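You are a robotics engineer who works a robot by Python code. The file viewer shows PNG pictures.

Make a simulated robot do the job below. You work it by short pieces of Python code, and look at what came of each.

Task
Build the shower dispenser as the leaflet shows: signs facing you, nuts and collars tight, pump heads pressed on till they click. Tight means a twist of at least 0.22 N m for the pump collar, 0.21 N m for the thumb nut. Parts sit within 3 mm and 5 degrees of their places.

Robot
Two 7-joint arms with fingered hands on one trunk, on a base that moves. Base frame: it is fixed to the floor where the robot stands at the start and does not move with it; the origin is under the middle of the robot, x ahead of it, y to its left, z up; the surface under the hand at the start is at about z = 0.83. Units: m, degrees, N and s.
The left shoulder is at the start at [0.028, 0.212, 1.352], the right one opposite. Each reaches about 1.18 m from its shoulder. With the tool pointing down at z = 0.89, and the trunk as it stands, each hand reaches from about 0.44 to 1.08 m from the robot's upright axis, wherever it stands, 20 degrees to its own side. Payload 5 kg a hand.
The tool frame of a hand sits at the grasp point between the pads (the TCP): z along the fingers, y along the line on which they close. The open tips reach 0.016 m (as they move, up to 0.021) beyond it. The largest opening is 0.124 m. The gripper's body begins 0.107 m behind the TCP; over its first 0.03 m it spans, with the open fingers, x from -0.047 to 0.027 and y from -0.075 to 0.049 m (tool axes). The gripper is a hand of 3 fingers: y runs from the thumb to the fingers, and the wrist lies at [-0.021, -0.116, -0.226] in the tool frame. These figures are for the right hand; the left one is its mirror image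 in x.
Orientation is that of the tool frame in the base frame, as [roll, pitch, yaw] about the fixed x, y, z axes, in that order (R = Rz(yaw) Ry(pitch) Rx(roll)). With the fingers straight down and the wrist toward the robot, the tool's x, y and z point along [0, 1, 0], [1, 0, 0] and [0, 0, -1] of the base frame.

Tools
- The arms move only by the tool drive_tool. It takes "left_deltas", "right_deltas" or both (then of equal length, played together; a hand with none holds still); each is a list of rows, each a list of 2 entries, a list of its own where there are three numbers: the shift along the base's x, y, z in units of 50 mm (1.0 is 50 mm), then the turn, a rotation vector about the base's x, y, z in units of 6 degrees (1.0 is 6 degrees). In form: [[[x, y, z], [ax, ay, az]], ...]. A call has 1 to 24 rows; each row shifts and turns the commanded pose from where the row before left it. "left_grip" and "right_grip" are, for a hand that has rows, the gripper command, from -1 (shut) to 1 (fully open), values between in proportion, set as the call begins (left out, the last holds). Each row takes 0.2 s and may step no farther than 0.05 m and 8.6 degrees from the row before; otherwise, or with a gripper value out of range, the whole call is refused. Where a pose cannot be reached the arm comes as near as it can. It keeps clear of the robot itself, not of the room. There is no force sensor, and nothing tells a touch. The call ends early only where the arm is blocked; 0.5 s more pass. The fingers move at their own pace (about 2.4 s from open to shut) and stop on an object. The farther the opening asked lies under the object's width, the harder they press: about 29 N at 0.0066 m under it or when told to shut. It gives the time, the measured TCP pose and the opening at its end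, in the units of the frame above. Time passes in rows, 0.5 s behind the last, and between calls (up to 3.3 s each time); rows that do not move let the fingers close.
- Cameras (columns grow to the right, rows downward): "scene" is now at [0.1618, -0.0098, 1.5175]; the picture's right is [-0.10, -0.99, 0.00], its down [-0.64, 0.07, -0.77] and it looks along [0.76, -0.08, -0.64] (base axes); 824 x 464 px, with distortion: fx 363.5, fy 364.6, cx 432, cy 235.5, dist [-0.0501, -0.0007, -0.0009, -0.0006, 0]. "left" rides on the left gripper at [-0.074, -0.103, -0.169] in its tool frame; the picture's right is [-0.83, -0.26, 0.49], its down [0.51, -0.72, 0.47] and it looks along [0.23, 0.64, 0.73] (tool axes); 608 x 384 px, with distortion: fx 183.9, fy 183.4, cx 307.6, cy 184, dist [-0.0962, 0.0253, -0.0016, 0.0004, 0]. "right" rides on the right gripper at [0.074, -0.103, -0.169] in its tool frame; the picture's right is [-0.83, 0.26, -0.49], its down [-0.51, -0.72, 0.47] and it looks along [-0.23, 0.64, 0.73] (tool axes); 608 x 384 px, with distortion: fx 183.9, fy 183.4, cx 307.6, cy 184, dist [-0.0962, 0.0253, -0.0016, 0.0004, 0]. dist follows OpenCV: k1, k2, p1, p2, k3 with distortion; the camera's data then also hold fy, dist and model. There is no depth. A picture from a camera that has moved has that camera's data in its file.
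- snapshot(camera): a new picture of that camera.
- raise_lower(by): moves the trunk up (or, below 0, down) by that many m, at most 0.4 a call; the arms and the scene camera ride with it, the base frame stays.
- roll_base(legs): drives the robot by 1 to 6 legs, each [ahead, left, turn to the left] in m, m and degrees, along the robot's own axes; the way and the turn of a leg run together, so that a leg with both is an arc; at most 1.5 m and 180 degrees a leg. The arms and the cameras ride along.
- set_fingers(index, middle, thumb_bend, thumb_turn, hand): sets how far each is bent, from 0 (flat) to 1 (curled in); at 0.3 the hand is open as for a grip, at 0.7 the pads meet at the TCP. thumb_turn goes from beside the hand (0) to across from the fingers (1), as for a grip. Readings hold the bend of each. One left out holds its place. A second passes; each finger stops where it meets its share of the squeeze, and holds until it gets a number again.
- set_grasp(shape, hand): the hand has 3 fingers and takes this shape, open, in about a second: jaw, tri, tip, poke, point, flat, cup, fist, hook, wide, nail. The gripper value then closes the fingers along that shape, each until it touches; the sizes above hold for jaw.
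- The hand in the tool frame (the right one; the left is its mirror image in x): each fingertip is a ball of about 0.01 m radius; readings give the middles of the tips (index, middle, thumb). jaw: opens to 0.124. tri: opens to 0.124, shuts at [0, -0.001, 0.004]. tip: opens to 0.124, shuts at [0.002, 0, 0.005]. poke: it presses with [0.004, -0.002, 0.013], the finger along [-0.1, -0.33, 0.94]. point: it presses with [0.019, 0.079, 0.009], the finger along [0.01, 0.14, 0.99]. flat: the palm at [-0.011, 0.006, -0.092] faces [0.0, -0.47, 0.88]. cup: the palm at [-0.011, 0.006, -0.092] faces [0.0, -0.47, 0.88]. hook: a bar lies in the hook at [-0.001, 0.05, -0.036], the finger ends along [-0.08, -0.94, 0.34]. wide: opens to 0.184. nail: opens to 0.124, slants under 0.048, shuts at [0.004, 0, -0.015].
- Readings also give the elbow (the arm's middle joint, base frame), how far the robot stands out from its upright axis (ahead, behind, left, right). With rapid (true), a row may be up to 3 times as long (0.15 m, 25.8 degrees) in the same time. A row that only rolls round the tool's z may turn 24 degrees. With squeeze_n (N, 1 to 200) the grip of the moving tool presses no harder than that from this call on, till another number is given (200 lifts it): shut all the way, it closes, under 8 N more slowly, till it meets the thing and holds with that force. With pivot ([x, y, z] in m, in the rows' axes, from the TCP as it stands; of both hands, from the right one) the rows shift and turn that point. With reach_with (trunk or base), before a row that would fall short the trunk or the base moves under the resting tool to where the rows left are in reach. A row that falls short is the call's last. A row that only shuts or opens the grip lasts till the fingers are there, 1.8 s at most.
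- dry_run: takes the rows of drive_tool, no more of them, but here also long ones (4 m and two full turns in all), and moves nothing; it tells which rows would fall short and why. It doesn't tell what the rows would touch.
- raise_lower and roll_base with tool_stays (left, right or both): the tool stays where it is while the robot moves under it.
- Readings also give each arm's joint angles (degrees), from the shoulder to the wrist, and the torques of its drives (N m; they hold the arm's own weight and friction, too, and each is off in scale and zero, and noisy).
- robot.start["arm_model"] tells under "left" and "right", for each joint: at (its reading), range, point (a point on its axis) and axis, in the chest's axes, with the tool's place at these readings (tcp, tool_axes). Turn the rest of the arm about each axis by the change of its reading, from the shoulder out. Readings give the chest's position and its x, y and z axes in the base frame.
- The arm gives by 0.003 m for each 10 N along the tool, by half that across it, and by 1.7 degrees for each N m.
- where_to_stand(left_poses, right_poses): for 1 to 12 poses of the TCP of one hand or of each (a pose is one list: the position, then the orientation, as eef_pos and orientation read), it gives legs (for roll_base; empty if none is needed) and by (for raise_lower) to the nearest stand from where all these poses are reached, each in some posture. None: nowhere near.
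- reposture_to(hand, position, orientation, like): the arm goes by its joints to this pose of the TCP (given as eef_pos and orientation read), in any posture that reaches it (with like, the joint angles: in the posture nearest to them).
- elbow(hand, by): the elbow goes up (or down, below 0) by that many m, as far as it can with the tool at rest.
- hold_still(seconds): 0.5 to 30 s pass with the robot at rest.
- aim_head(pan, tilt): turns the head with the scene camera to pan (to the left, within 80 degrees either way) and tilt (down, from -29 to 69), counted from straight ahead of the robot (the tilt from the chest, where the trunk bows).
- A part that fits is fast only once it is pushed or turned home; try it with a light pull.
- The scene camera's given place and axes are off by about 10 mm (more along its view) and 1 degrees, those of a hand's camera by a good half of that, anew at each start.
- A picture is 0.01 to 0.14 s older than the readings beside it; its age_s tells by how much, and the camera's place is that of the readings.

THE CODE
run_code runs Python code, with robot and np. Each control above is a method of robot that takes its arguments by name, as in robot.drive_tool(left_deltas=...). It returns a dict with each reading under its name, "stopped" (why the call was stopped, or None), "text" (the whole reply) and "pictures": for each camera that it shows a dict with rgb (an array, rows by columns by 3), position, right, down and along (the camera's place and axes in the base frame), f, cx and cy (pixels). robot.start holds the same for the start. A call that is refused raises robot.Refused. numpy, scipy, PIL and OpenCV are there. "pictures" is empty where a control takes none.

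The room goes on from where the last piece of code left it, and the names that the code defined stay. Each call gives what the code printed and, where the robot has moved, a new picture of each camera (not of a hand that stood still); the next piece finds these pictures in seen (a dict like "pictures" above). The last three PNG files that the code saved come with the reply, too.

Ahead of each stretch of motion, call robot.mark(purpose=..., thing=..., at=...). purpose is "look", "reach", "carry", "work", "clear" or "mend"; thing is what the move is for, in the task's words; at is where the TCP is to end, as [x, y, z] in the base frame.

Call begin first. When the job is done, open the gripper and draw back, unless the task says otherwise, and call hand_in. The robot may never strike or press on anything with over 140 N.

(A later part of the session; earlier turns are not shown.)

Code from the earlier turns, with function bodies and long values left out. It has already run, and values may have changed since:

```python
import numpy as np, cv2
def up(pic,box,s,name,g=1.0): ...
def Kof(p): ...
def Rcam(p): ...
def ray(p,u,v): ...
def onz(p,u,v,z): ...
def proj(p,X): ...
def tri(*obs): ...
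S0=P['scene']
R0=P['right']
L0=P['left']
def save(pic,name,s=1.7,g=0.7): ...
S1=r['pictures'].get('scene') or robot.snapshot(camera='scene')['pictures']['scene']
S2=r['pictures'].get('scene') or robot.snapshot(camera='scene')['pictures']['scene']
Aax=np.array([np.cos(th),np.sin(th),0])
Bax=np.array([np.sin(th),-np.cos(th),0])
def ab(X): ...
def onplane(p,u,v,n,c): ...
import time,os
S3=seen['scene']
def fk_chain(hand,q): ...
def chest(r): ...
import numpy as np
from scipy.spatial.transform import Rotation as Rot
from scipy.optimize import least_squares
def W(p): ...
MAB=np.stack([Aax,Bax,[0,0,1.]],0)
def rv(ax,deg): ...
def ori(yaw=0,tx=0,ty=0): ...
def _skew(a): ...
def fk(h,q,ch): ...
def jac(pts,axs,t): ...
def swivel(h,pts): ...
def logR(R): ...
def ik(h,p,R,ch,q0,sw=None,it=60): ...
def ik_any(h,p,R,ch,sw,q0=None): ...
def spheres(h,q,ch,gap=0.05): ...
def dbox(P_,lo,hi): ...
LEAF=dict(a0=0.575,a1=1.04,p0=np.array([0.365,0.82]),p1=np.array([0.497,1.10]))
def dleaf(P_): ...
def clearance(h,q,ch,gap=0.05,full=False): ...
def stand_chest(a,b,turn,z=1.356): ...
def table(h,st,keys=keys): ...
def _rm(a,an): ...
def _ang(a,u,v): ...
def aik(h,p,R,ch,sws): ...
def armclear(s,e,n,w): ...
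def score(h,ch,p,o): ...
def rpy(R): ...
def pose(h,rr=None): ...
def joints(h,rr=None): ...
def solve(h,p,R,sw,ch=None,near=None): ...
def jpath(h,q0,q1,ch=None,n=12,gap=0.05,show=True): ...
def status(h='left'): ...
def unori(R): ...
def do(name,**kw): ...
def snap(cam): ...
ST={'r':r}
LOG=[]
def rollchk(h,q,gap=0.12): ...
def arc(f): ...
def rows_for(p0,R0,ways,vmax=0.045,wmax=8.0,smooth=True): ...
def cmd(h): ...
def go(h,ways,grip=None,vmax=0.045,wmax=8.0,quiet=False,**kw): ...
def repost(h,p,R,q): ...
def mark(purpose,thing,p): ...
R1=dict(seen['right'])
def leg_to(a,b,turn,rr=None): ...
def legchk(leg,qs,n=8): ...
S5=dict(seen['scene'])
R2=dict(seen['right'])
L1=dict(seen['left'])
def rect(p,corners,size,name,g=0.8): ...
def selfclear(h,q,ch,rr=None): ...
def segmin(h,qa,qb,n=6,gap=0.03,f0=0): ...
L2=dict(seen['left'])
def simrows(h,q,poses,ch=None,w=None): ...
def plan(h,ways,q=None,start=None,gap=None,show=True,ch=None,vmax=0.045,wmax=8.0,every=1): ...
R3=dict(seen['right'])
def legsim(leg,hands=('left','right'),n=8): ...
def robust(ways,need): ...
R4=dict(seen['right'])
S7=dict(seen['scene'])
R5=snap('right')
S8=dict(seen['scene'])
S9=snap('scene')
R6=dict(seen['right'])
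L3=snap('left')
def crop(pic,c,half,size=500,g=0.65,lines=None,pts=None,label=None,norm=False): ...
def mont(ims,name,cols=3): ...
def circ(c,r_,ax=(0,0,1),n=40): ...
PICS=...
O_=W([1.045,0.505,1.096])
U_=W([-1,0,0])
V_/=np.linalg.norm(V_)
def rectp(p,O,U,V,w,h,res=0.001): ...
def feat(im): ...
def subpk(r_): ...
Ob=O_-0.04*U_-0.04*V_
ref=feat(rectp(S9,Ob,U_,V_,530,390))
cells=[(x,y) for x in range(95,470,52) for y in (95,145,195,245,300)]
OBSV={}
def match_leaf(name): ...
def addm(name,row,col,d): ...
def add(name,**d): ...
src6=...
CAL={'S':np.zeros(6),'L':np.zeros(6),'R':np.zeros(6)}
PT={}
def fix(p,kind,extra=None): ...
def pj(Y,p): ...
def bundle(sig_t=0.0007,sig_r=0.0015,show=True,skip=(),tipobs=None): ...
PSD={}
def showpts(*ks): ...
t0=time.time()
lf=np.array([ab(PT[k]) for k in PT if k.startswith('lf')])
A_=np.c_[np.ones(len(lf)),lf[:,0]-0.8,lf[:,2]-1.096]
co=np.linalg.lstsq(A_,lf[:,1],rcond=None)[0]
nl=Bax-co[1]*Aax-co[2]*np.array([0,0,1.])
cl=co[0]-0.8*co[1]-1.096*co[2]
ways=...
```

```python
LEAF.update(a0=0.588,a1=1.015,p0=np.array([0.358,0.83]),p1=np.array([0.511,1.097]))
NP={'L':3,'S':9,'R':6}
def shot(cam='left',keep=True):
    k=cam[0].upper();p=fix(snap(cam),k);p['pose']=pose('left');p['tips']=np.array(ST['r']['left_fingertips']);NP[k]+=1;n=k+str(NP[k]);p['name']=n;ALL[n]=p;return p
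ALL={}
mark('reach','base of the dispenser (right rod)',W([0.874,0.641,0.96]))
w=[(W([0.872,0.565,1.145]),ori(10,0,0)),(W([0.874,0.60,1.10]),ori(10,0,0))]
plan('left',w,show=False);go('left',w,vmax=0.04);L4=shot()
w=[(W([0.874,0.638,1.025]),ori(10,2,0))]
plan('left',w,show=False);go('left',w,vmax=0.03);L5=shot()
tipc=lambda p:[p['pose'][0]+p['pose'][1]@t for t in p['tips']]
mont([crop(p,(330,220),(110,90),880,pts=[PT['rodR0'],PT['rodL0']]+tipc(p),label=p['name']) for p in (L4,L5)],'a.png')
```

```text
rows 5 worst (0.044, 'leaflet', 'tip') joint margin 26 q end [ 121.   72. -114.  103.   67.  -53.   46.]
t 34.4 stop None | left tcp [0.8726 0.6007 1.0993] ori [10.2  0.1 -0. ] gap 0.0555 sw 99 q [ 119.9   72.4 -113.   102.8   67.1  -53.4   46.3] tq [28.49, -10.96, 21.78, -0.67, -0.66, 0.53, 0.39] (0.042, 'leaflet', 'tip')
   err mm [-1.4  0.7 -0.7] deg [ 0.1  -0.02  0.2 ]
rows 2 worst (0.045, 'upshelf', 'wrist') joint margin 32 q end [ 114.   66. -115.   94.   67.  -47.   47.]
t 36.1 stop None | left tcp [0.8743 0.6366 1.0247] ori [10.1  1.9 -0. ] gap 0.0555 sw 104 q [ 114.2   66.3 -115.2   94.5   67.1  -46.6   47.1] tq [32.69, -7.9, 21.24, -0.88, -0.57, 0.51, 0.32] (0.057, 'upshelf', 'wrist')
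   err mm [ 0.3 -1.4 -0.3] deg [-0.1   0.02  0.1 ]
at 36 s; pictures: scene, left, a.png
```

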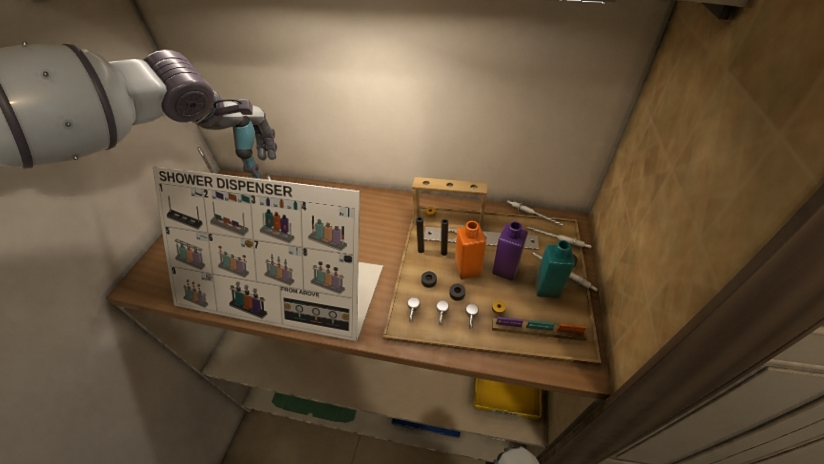

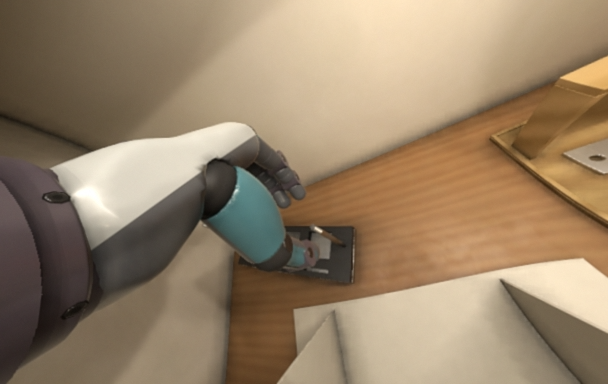

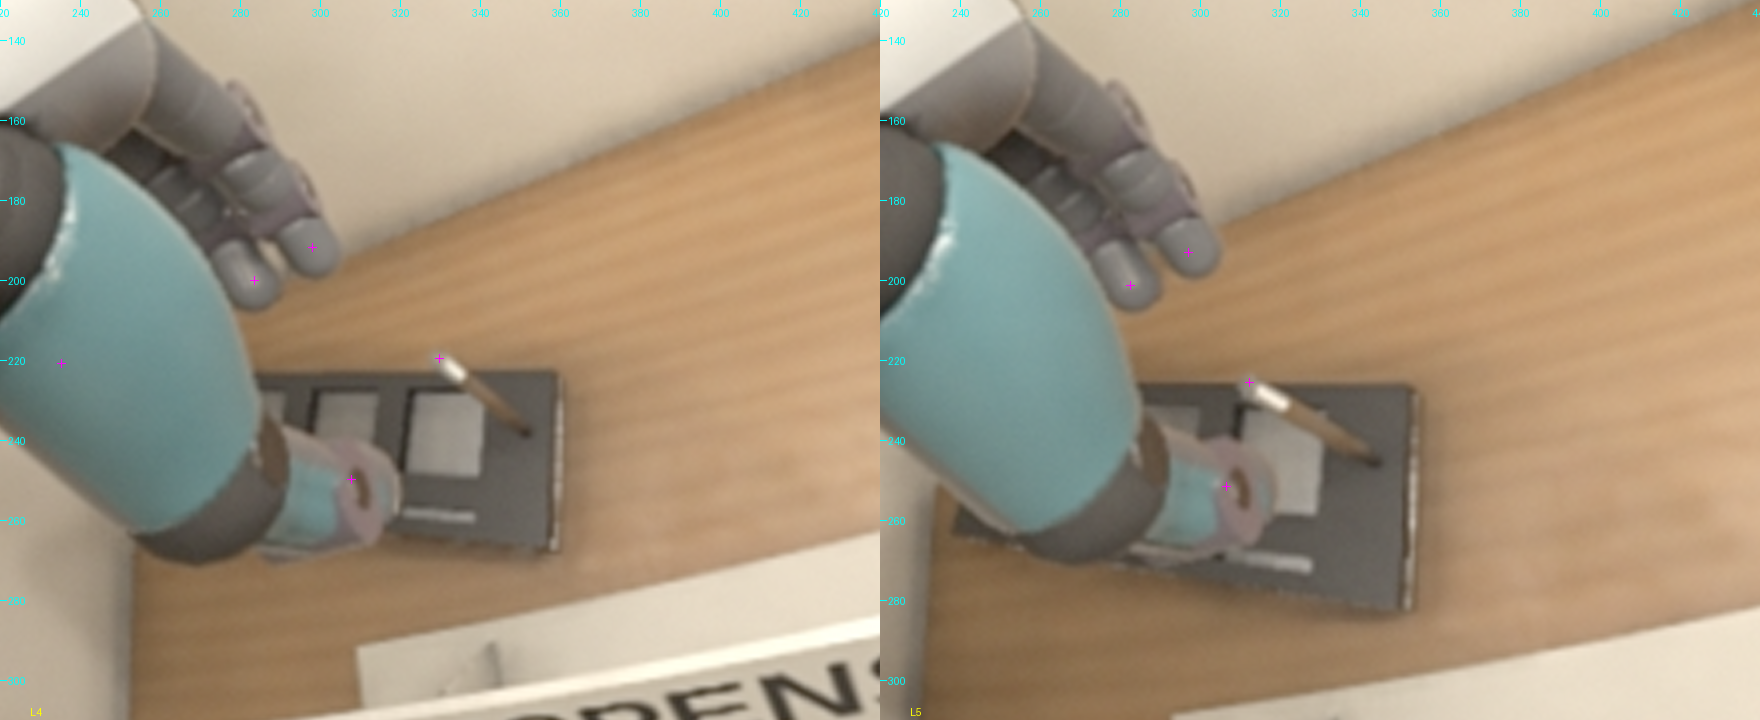

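```python
def reg(*ps):
    for p in ps: PICS[p['name']]=p
reg(L4,L5)
add('L4',rodR0=(330.3,220),rodRb0=(351,238),br0=(358.5,222.5),fr0=(356.5,266.5));add('L5',rodR0=(312.3,225.7),rodRb0=(343.5,245),br0=(352,226.3),fr0=(349.5,281))
bundle(show=False);showpts('rodR0','rodRb0','br0','fr0','rodL0');print({k:(v[:3]*1000).round(1).tolist()+np.degrees(v[3:]).round(2).tolist() for k,v in CAL.items()})
Rg=ori(10,2,0);rod=PT['rodR0'].copy();rod[2]=0.955
pg=rod-Rg@np.array([0.003,0.002,0.004])
plan('left',[(pg,Rg)],show=False)
go('left',[(pg,Rg,3)],grip=-0.45)
go('left',[(pg,Rg,1)],grip=-1,squeeze_n=25)
print(ST['r']['left_fingertips']);L6=shot()
mark('carry','base of the dispenser',W([0.625,0.678,0.963]))
go('left',[(pg+[0,0,0.005],Rg,2)])
L7=shot()
mont([crop(p,(330,240),(80,70),800,pts=tipc(p),label=p['name']) for p in (L6,L7)],'a.png')
```

```text
rodR0 [0.8736 0.6402 0.9859] [1.9 1.3 2.1]
rodRb0 [0.8749 0.6405 0.862 ] [2.1 1.4 2.8]
br0 [0.8505 0.67   0.8593] [2.  1.4 2.8]
fr0 [0.8805 0.5795 0.8571] [1.9 1.3 2.6]
rodL0 [1.1096 0.7163 0.9863] [6.3 2.1 3.1]
{'S': [6.4, -1.0, 2.1, 0.09, -0.03, 0.93], 'L': [6.2, 3.2, 1.6, 0.46, 0.44, 0.32], 'R': [1.6, 3.3, 3.7, -0.29, 0.14, 0.08]}
rows 2 worst (0.027, 'leaflet', 'hand') joint margin 30 q end [ 109.   64. -117.   92.   63.  -41.   51.]
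t 37.1 stop None | left tcp [0.8707 0.6377 0.9586] ori [10.1  1.9 -0. ] gap 0.0354 sw 108 q [ 107.9   64.1 -116.2   92.    62.3  -41.2   51.5] tq [33.01, -4.24, 19.74, 0.1, -0.69, 0.52, 0.4] (0.026, 'leaflet', 'hand')
   err mm [ 0.4 -1.2 -0.5] deg [-0.1   0.02  0.1 ]
t 39.3 stop None | left tcp [0.8707 0.6372 0.9585] ori [10.1  1.9 -0. ] gap 0.0 sw 108 q [ 107.9   64.1 -116.2   92.    62.3  -41.3   51.5] tq [33.72, -4.81, 21.52, -0.63, -0.87, 0.8, 0.45] (0.026, 'leaflet', 'hand')
   err mm [ 0.4 -1.7 -0.6] deg [-0.1   0.02  0.1 ]
[[-0.0076, 0.0041, 0.0038], [0.0154, 0.0075, 0.005], [0.0006, -0.0099, 0.0034]]
t 40.2 stop None | left tcp [0.8703 0.6364 0.9624] ori [10.2  2.1 -0. ] gap 0.0 sw 107 q [ 108.1   64.4 -116.    92.5   62.4  -41.7   51.4] tq [38.14, -5.09, 24.31, -2.28, -1.5, 1.51, 0.55] (0.027, 'leaflet', 'hand')
   err mm [ 0.  -2.4 -1.7] deg [ 0.1  -0.02  0.2 ]
at 40 s; pictures: scene, left, a.png
```

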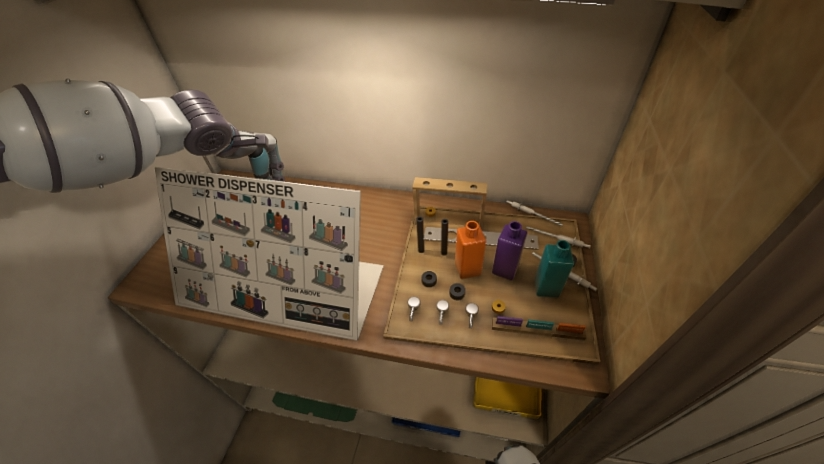

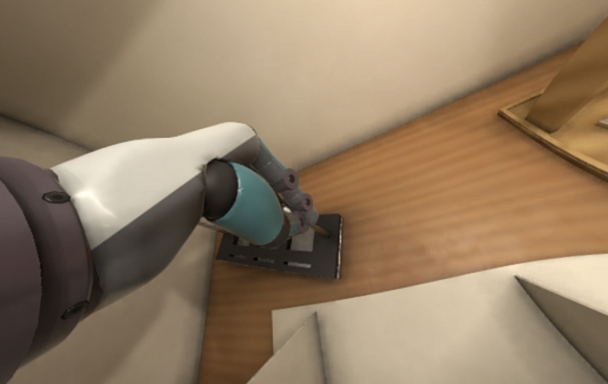

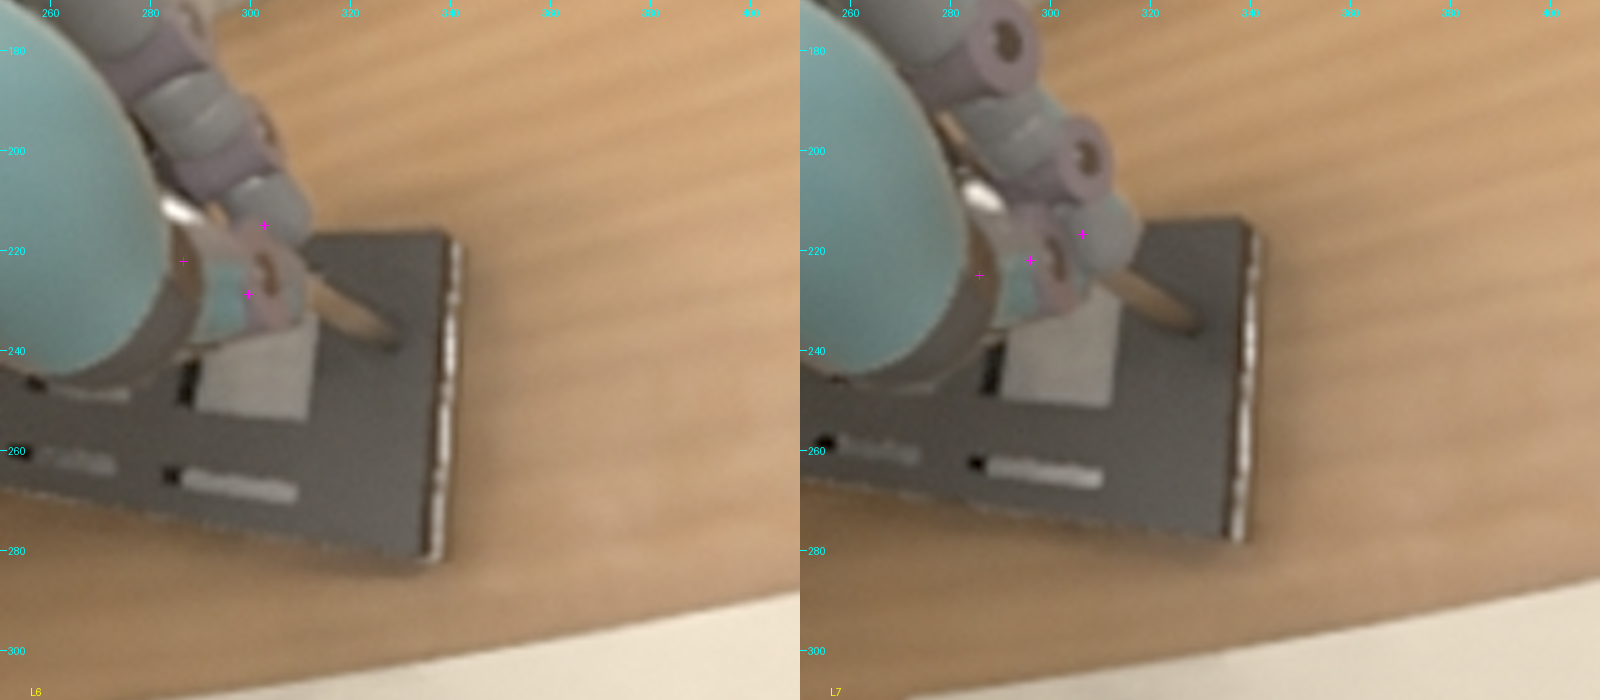

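```python
def wrench(ra,rb,h='left',full=False):
    "force the hand puts on the world in rb, over that in ra (a,b,z)"
    ch=chest(rb);pts,axs,t,R=fk(h,joints(h,rb),ch);J=jac(pts,axs,t);d=np.array(rb[h+'_joint torques'])-np.array(ra[h+'_joint torques'])
    w=1/np.array([1.0,1.0,0.8,0.5,0.15,0.1,0.06]);A_=J.T*w[:,None]
    if full:
        x=np.linalg.lstsq(A_,d*w,rcond=None)[0];return (MAB@x[:3]).round(1),(MAB@x[3:]).round(2)
    return (MAB@np.linalg.lstsq(A_[:,:3],d*w,rcond=None)[0]).round(1)
for n,rr in LOG[-3:]: print(rr['left_fingertips'],rr['left_bend'],rr['left_finger_gap'],wrench(LOG[-3][1],rr),wrench(LOG[-3][1],rr,full=True))
L7b=shot()
mont([crop(p,(300,220),(45,40),600,pts=[PT[k] for k in('rodR0','rodRb0','br0')],label=p['name']) for p in (L6,L7,L7b)]+[crop(p,(330,260),(70,60),600,pts=[PT[k] for k in('rodR0','rodRb0','br0','fr0')],label=p['name']) for p in (L6,L7,L7b)],'a.png')
```

```text
[[-0.0078, 0.0256, 0.0045], [0.015, 0.0266, 0.0052], [0.0003, -0.0283, 0.0026]] [0.59, 0.59, 0.58, 1.0] 0.0354 [0. 0. 0.] (array([0., 0., 0.]), array([0., 0., 0.]))
[[-0.0076, 0.0041, 0.0038], [0.0154, 0.0075, 0.005], [0.0006, -0.0099, 0.0034]] [0.71, 0.7, 0.7, 1.0] 0.0 [0.3 1.7 0.9] (array([0.3, 3.1, 0.7]), array([ 0.36, -0.04, -0.01]))
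[[-0.0126, -0.004, 0.0022], [0.0144, -0.0004, 0.0016], [0.0009, -0.0037, 0.0014]] [0.72, 0.73, 0.73, 1.0] 0.0 [1.5 5.4 4.5] (array([1.7, 6.8, 4.3]), array([ 0.35, -0.1 , -0.03]))
at 40 s; pictures: a.png
```

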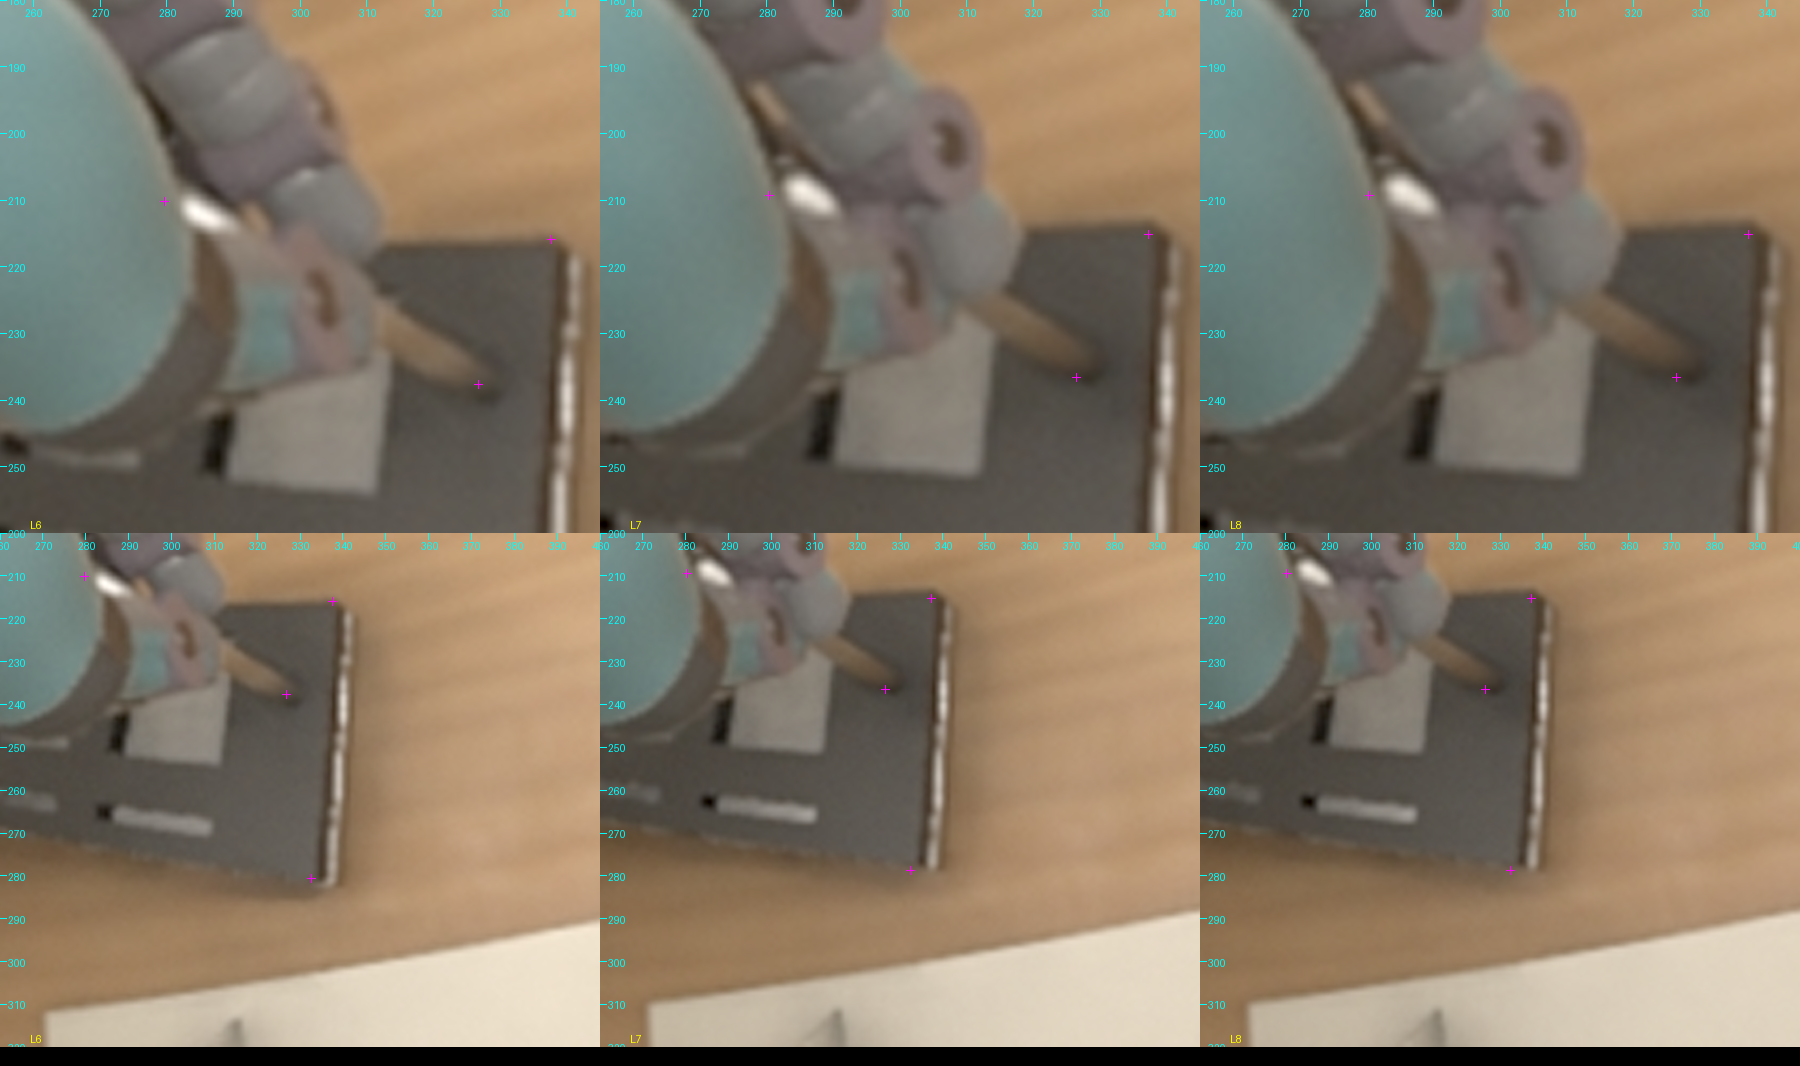

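```python
base_r=LOG[-3][1]
p,R=cmd('left')
go('left',[(p+W([-0.04,0.005,0]),ori(7,2,0),5)])
print(ST['r']['left_fingertips'],wrench(base_r,ST['r'],full=True));L9=shot()
mont([crop(p,(300,240),(100,80),800,pts=[PT[k] for k in('rodR0','rodRb0','br0','fr0')],label=p['name']) for p in (L7b,L9)],'a.png')
```

```text
t 41.8 stop None | left tcp [0.8378 0.6418 0.9629] ori [ 7.6  2.1 -0.1] gap 0.0 sw 107 q [ 108.5   62.4 -116.3   93.9   61.4  -42.2   52.5] tq [35.29, -15.24, 24.71, 7.37, 1.33, 3.54, 0.72] (0.031, 'leaflet', 'cam')
   err mm [ 7.5 -2.1 -1.2] deg [0.11 0.09 0.6 ]
[[-0.0116, -0.0051, 0.002], [0.0151, 0.0019, 0.0028], [0.0012, 0.0029, -0.0005]] (array([-13.1,   5.6,   2.6]), array([ 1.39, -0.45, -0.64]))
at 42 s; pictures: scene, left, a.png
```

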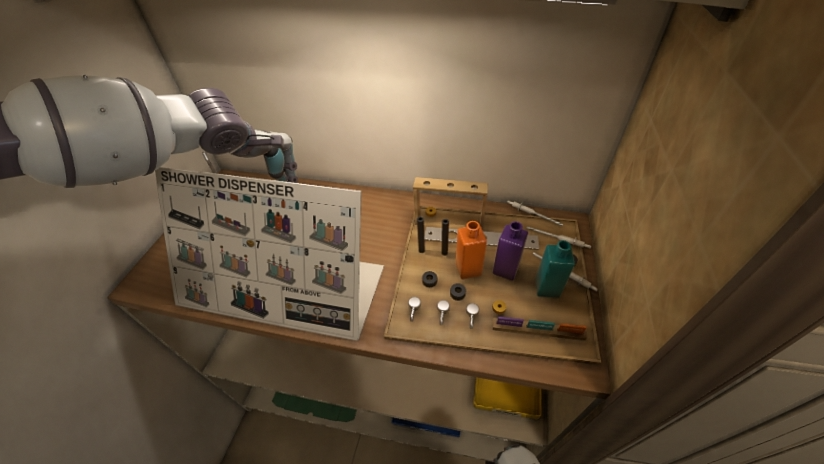

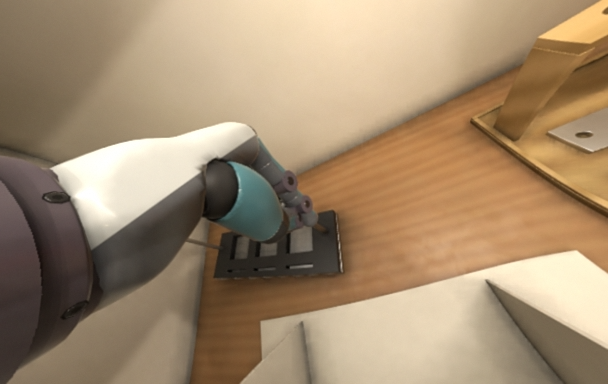

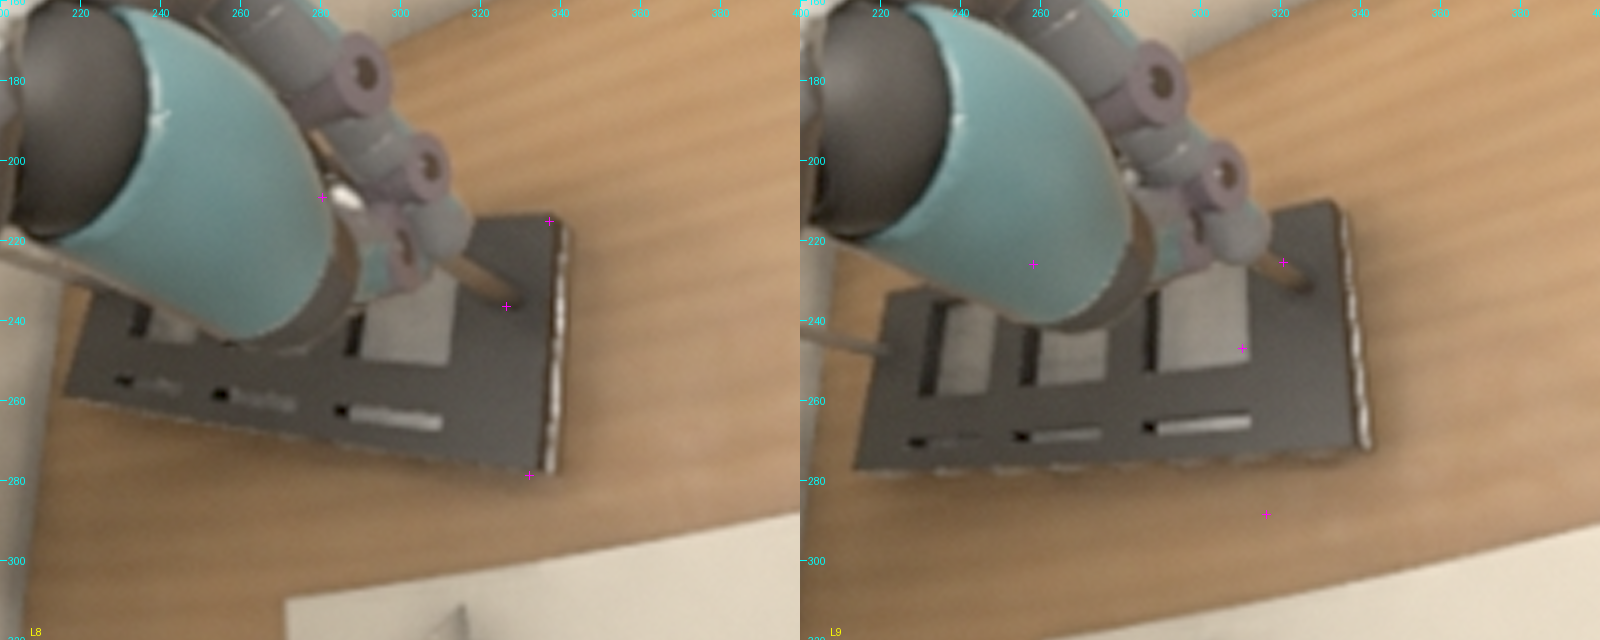

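```python
# base model: origin at foot of the right rod on the top face; x toward the left rod, y to the front, z up
BM=dict(br=(-0.0134,-0.0357,0),fr=(-0.0134,0.0596,0),fl=(0.2614,0.0596,0),bl=(0.2614,-0.0357,0),rRb=(0,0,0),rLb=(0.248,0,0),rR=(0,0,0.127),rL=(0.248,0,0.127))
def bframe(x): return W(x[:3]),rv([0,0,1],-x[3])@np.stack([Aax,-Bax,[0,0,1.]],1)@rv([1,0,0],x[4])@rv([0,1,0],x[5])
def fitbase(obs,x0,free=6,model=None):
    model=model or BM
    def res(x):
        o,R=bframe(np.r_[x,x0[len(x):]]);return np.concatenate([proj(p,o+R@np.array(model[k]))-uv for p,d in obs for k,uv in d.items()])
    s=least_squares(res,x0[:free],x_scale=[.001,.001,.001,1,1,1][:free]);print('base',s.x.round(4),'res',s.fun.round(1));return np.r_[s.x,x0[free:]]
o9=dict(br=(333.5,210.5),fr=(339,272),fl=(213,277),bl=(222,233),rRb=(325.5,231.5),rLb=(221,247.5))
fitbase([(L9,o9)],[0.84,0.645,0.858,10,0,0]);fitbase([(L9,o9)],[0.84,0.645,0.858,10,0,0],4)
fitbase([(L7b,dict(br=(338,213.5),fr=(334.5,277.5),fl=(216,259),rRb=(328,235)))],[0.87,0.645,0.858,18,0,0],4)
S10=shot('scene');mont([crop(S10,(240,160),(70,50),900,pts=[PT['rodL0']])],'a.png')
```

```text
base [ 0.8418  0.6541  0.8622 10.8212 -0.4655 -0.2418] res [-0.6 -0.7 -0.8 -0.2 -0.4  0.1 -0.7 -0.3  1.4  0.8  1.1  0.3]
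base [ 0.8413  0.6537  0.8635 10.8482] res [-0.5 -0.8 -0.9 -0.1 -0.5  0.1 -0.5 -0.3  1.4  0.7  1.2  0.3]
base [ 0.8719  0.642   0.8588 17.2942] res [ 0.1  0.2 -0.5 -0.6 -0.4  0.1  0.8  0.5]
at 42 s; pictures: a.png
```

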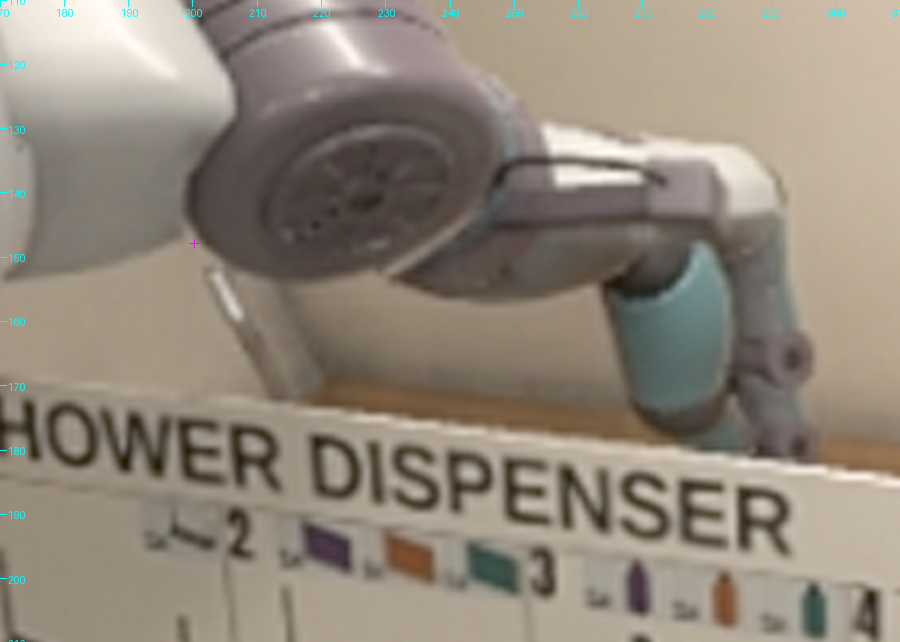

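```python
def basewire(x):
    o,R=bframe(x);f=lambda *k:np.array([o+R@np.array(BM[i]) for i in k]);return [f('br','fr','fl','bl','br'),f('rRb','rR'),f('rLb','rL')]
w=[(W([0.73,0.656,0.964]),ori(3,2,0),8)]
plan('left',w,show=False);go('left',w)
print(ST['r']['left_fingertips'],wrench(base_r,ST['r'],full=True));L11=shot()
p,R=pose('left');g=ab(p)+[0.0035,0.012,0]
mont([crop(L11,(280,240),(100,80),1000,lines=basewire([g[0],g[1],0.858,3,0,0]))],'a.png')
```

```text
rows 8 worst (0.034, 'leaflet', 'cam') joint margin 31 q end [ 108.   55. -115.   97.   58.  -45.   59.]
t 43.8 stop None | left tcp [0.7385 0.6548 0.9619] ori [ 4.2  2.2 -0.2] gap 0.0 sw 107 q [ 107.7   55.9 -115.2   97.3   57.1  -45.7   60.1] tq [36.48, -18.57, 24.96, 9.03, 1.41, 4.32, 0.92] (0.036, 'leaflet', 'cam')
   err mm [ 8.5 -1.2 -2.1] deg [0.21 0.19 1.2 ]
[[-0.0116, -0.0051, 0.002], [0.0151, 0.0019, 0.0028], [0.0012, 0.0029, -0.0005]] (array([-18.7,   4.8,   3.1]), array([ 1.36,  0.35, -0.18]))
at 44 s; pictures: scene, left, a.png
```

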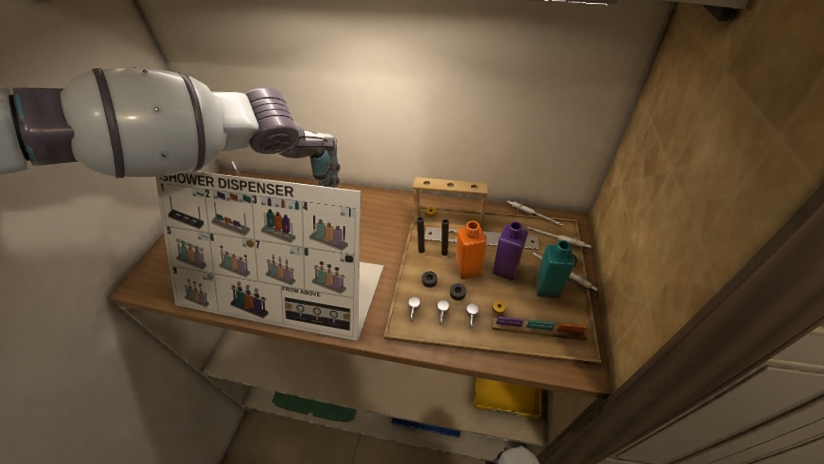

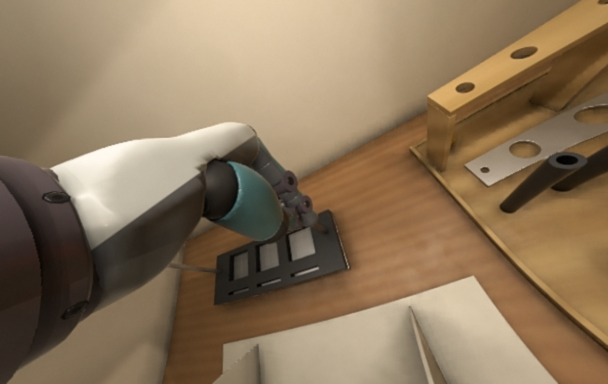

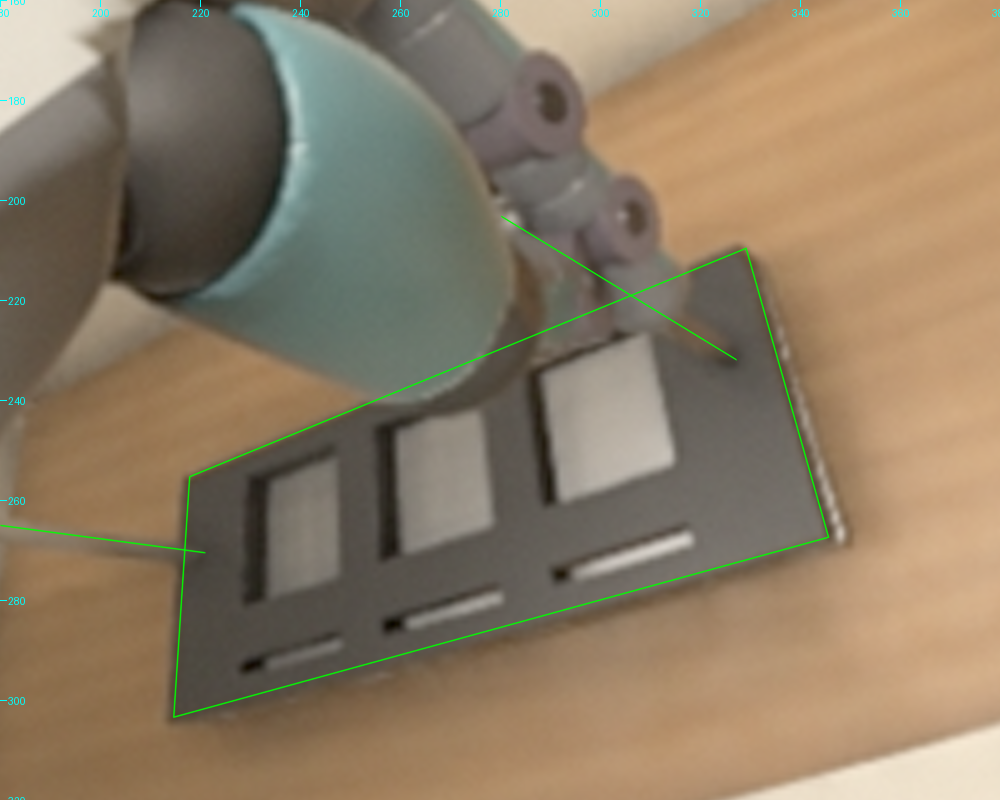

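```python
w=[(W([0.615,0.668,0.963]),ori(0,2,0),8),(W([0.622,0.667,0.9595]),ori(0,2,0),2)]
plan('left',w,show=False);go('left',w)
mark('clear','base of the dispenser',W([0.62,0.655,1.04]))
p,R=cmd('left');go('left',[(p,R,1)],grip=-0.3);print(ST['r']['left_fingertips'])
L12=shot()
p,R=pose('left');g=ab(p)+[0.0035,0.012,0]
mont([crop(L12,(280,250),(100,80),1000,lines=basewire([g[0],g[1],0.858,0,0,0]))],'a.png')
```

```text
rows 10 worst (0.038, 'leaflet', 'cam') joint margin 32 q end [ 106.   47. -114.   98.   54.  -49.   67.]
t 46.3 stop None | left tcp [0.6286 0.6655 0.9599] ori [0.9 1.8 0.2] gap 0.0 sw 107 q [ 106.5   47.4 -113.9   98.6   53.8  -48.7   67.4] tq [37.3, -12.95, 21.9, 5.75, 0.48, 2.91, 0.62] (0.048, 'leaflet', 'cam')
   err mm [ 6.6 -1.5  0.4] deg [-0.2 -0.2  0.9]
t 47.6 stop None | left tcp [0.623  0.6648 0.9585] ori [0.2 1.9 0.3] gap 0.0423 sw 107 q [ 106.4   47.1 -113.9   98.5   54.   -48.4   67. ] tq [39.11, -3.25, 20.83, 0.33, -0.75, 0.3, 0.34] (0.047, 'leaflet', 'wrist')
   err mm [ 1.  -2.2 -1. ] deg [-0.1 -0.3  0.2]
[[-0.0079, 0.0309, 0.0044], [0.0152, 0.0322, 0.0051], [-0.0001, -0.0321, 0.004]]
at 48 s; pictures: scene, left, a.png
```

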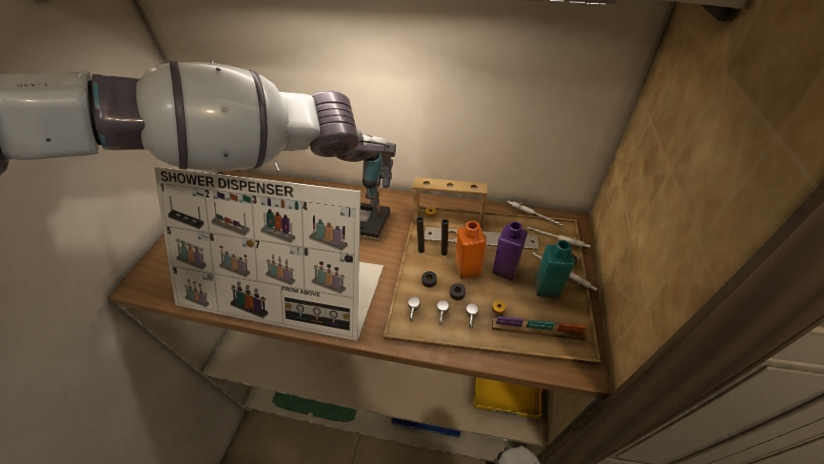

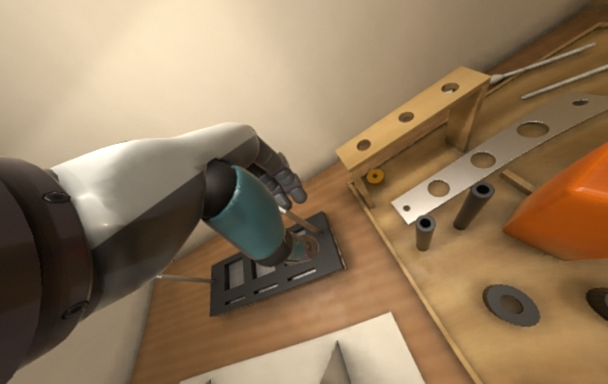

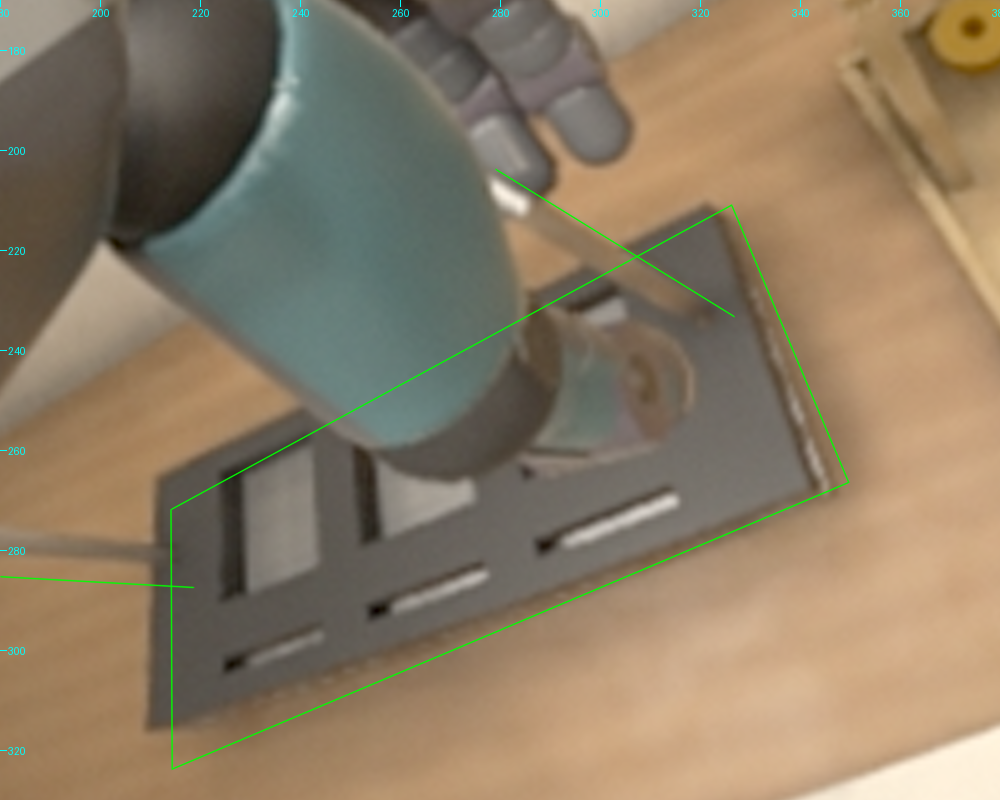

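```python
mark('reach','teal sign',W([0.235,0.43,0.88]))
w=[(W([0.623,0.662,1.01]),ori(0,2,0)),(W([0.59,0.63,1.05]),ori(0,4,0))]
plan('left',w,show=False);go('left',w,vmax=0.035);L13=shot();S11=shot('scene')
mont([crop(L12,(275,265),(85,65),900,label='L12'),crop(L13,(255,255),(70,53.5),900,label='L13')],'a.png')
mont([crop(L12,(440,180),(90,90),900,label='L12'),crop(L13,(400,200),(90,90),900,label='L13')],'b.png')
mont([crop(PICS['S9'],(540,325),(55,25),900,label='S9'),crop(PICS['S5'],(425,178),(55,25),900,label='S5'),crop(PICS['S8'],(320,198),(55,35),900,label='S8'),crop(S11,(365,215),(45,30),900,label='S11')],'c.png',2)
```

```text
rows 4 worst (0.031, 'upshelf', 'wrist') joint margin 33 q end [ 114.   48. -112.  106.   62.  -57.   66.]
t 48.9 stop None | left tcp [0.5915 0.6286 1.0509] ori [ 0.2  3.9 -0.2] gap 0.0422 sw 104 q [ 113.7   48.4 -112.   106.7   61.1  -57.6   66.6] tq [37.83, -4.58, 20.18, -1.01, -0.84, 0.17, 0.38] (0.032, 'upshelf', 'wrist')
   err mm [ 1.5 -1.4  0.9] deg [-0.1  0.2  0.2]
at 49 s; pictures: scene, left, a.png, b.png, c.png
```

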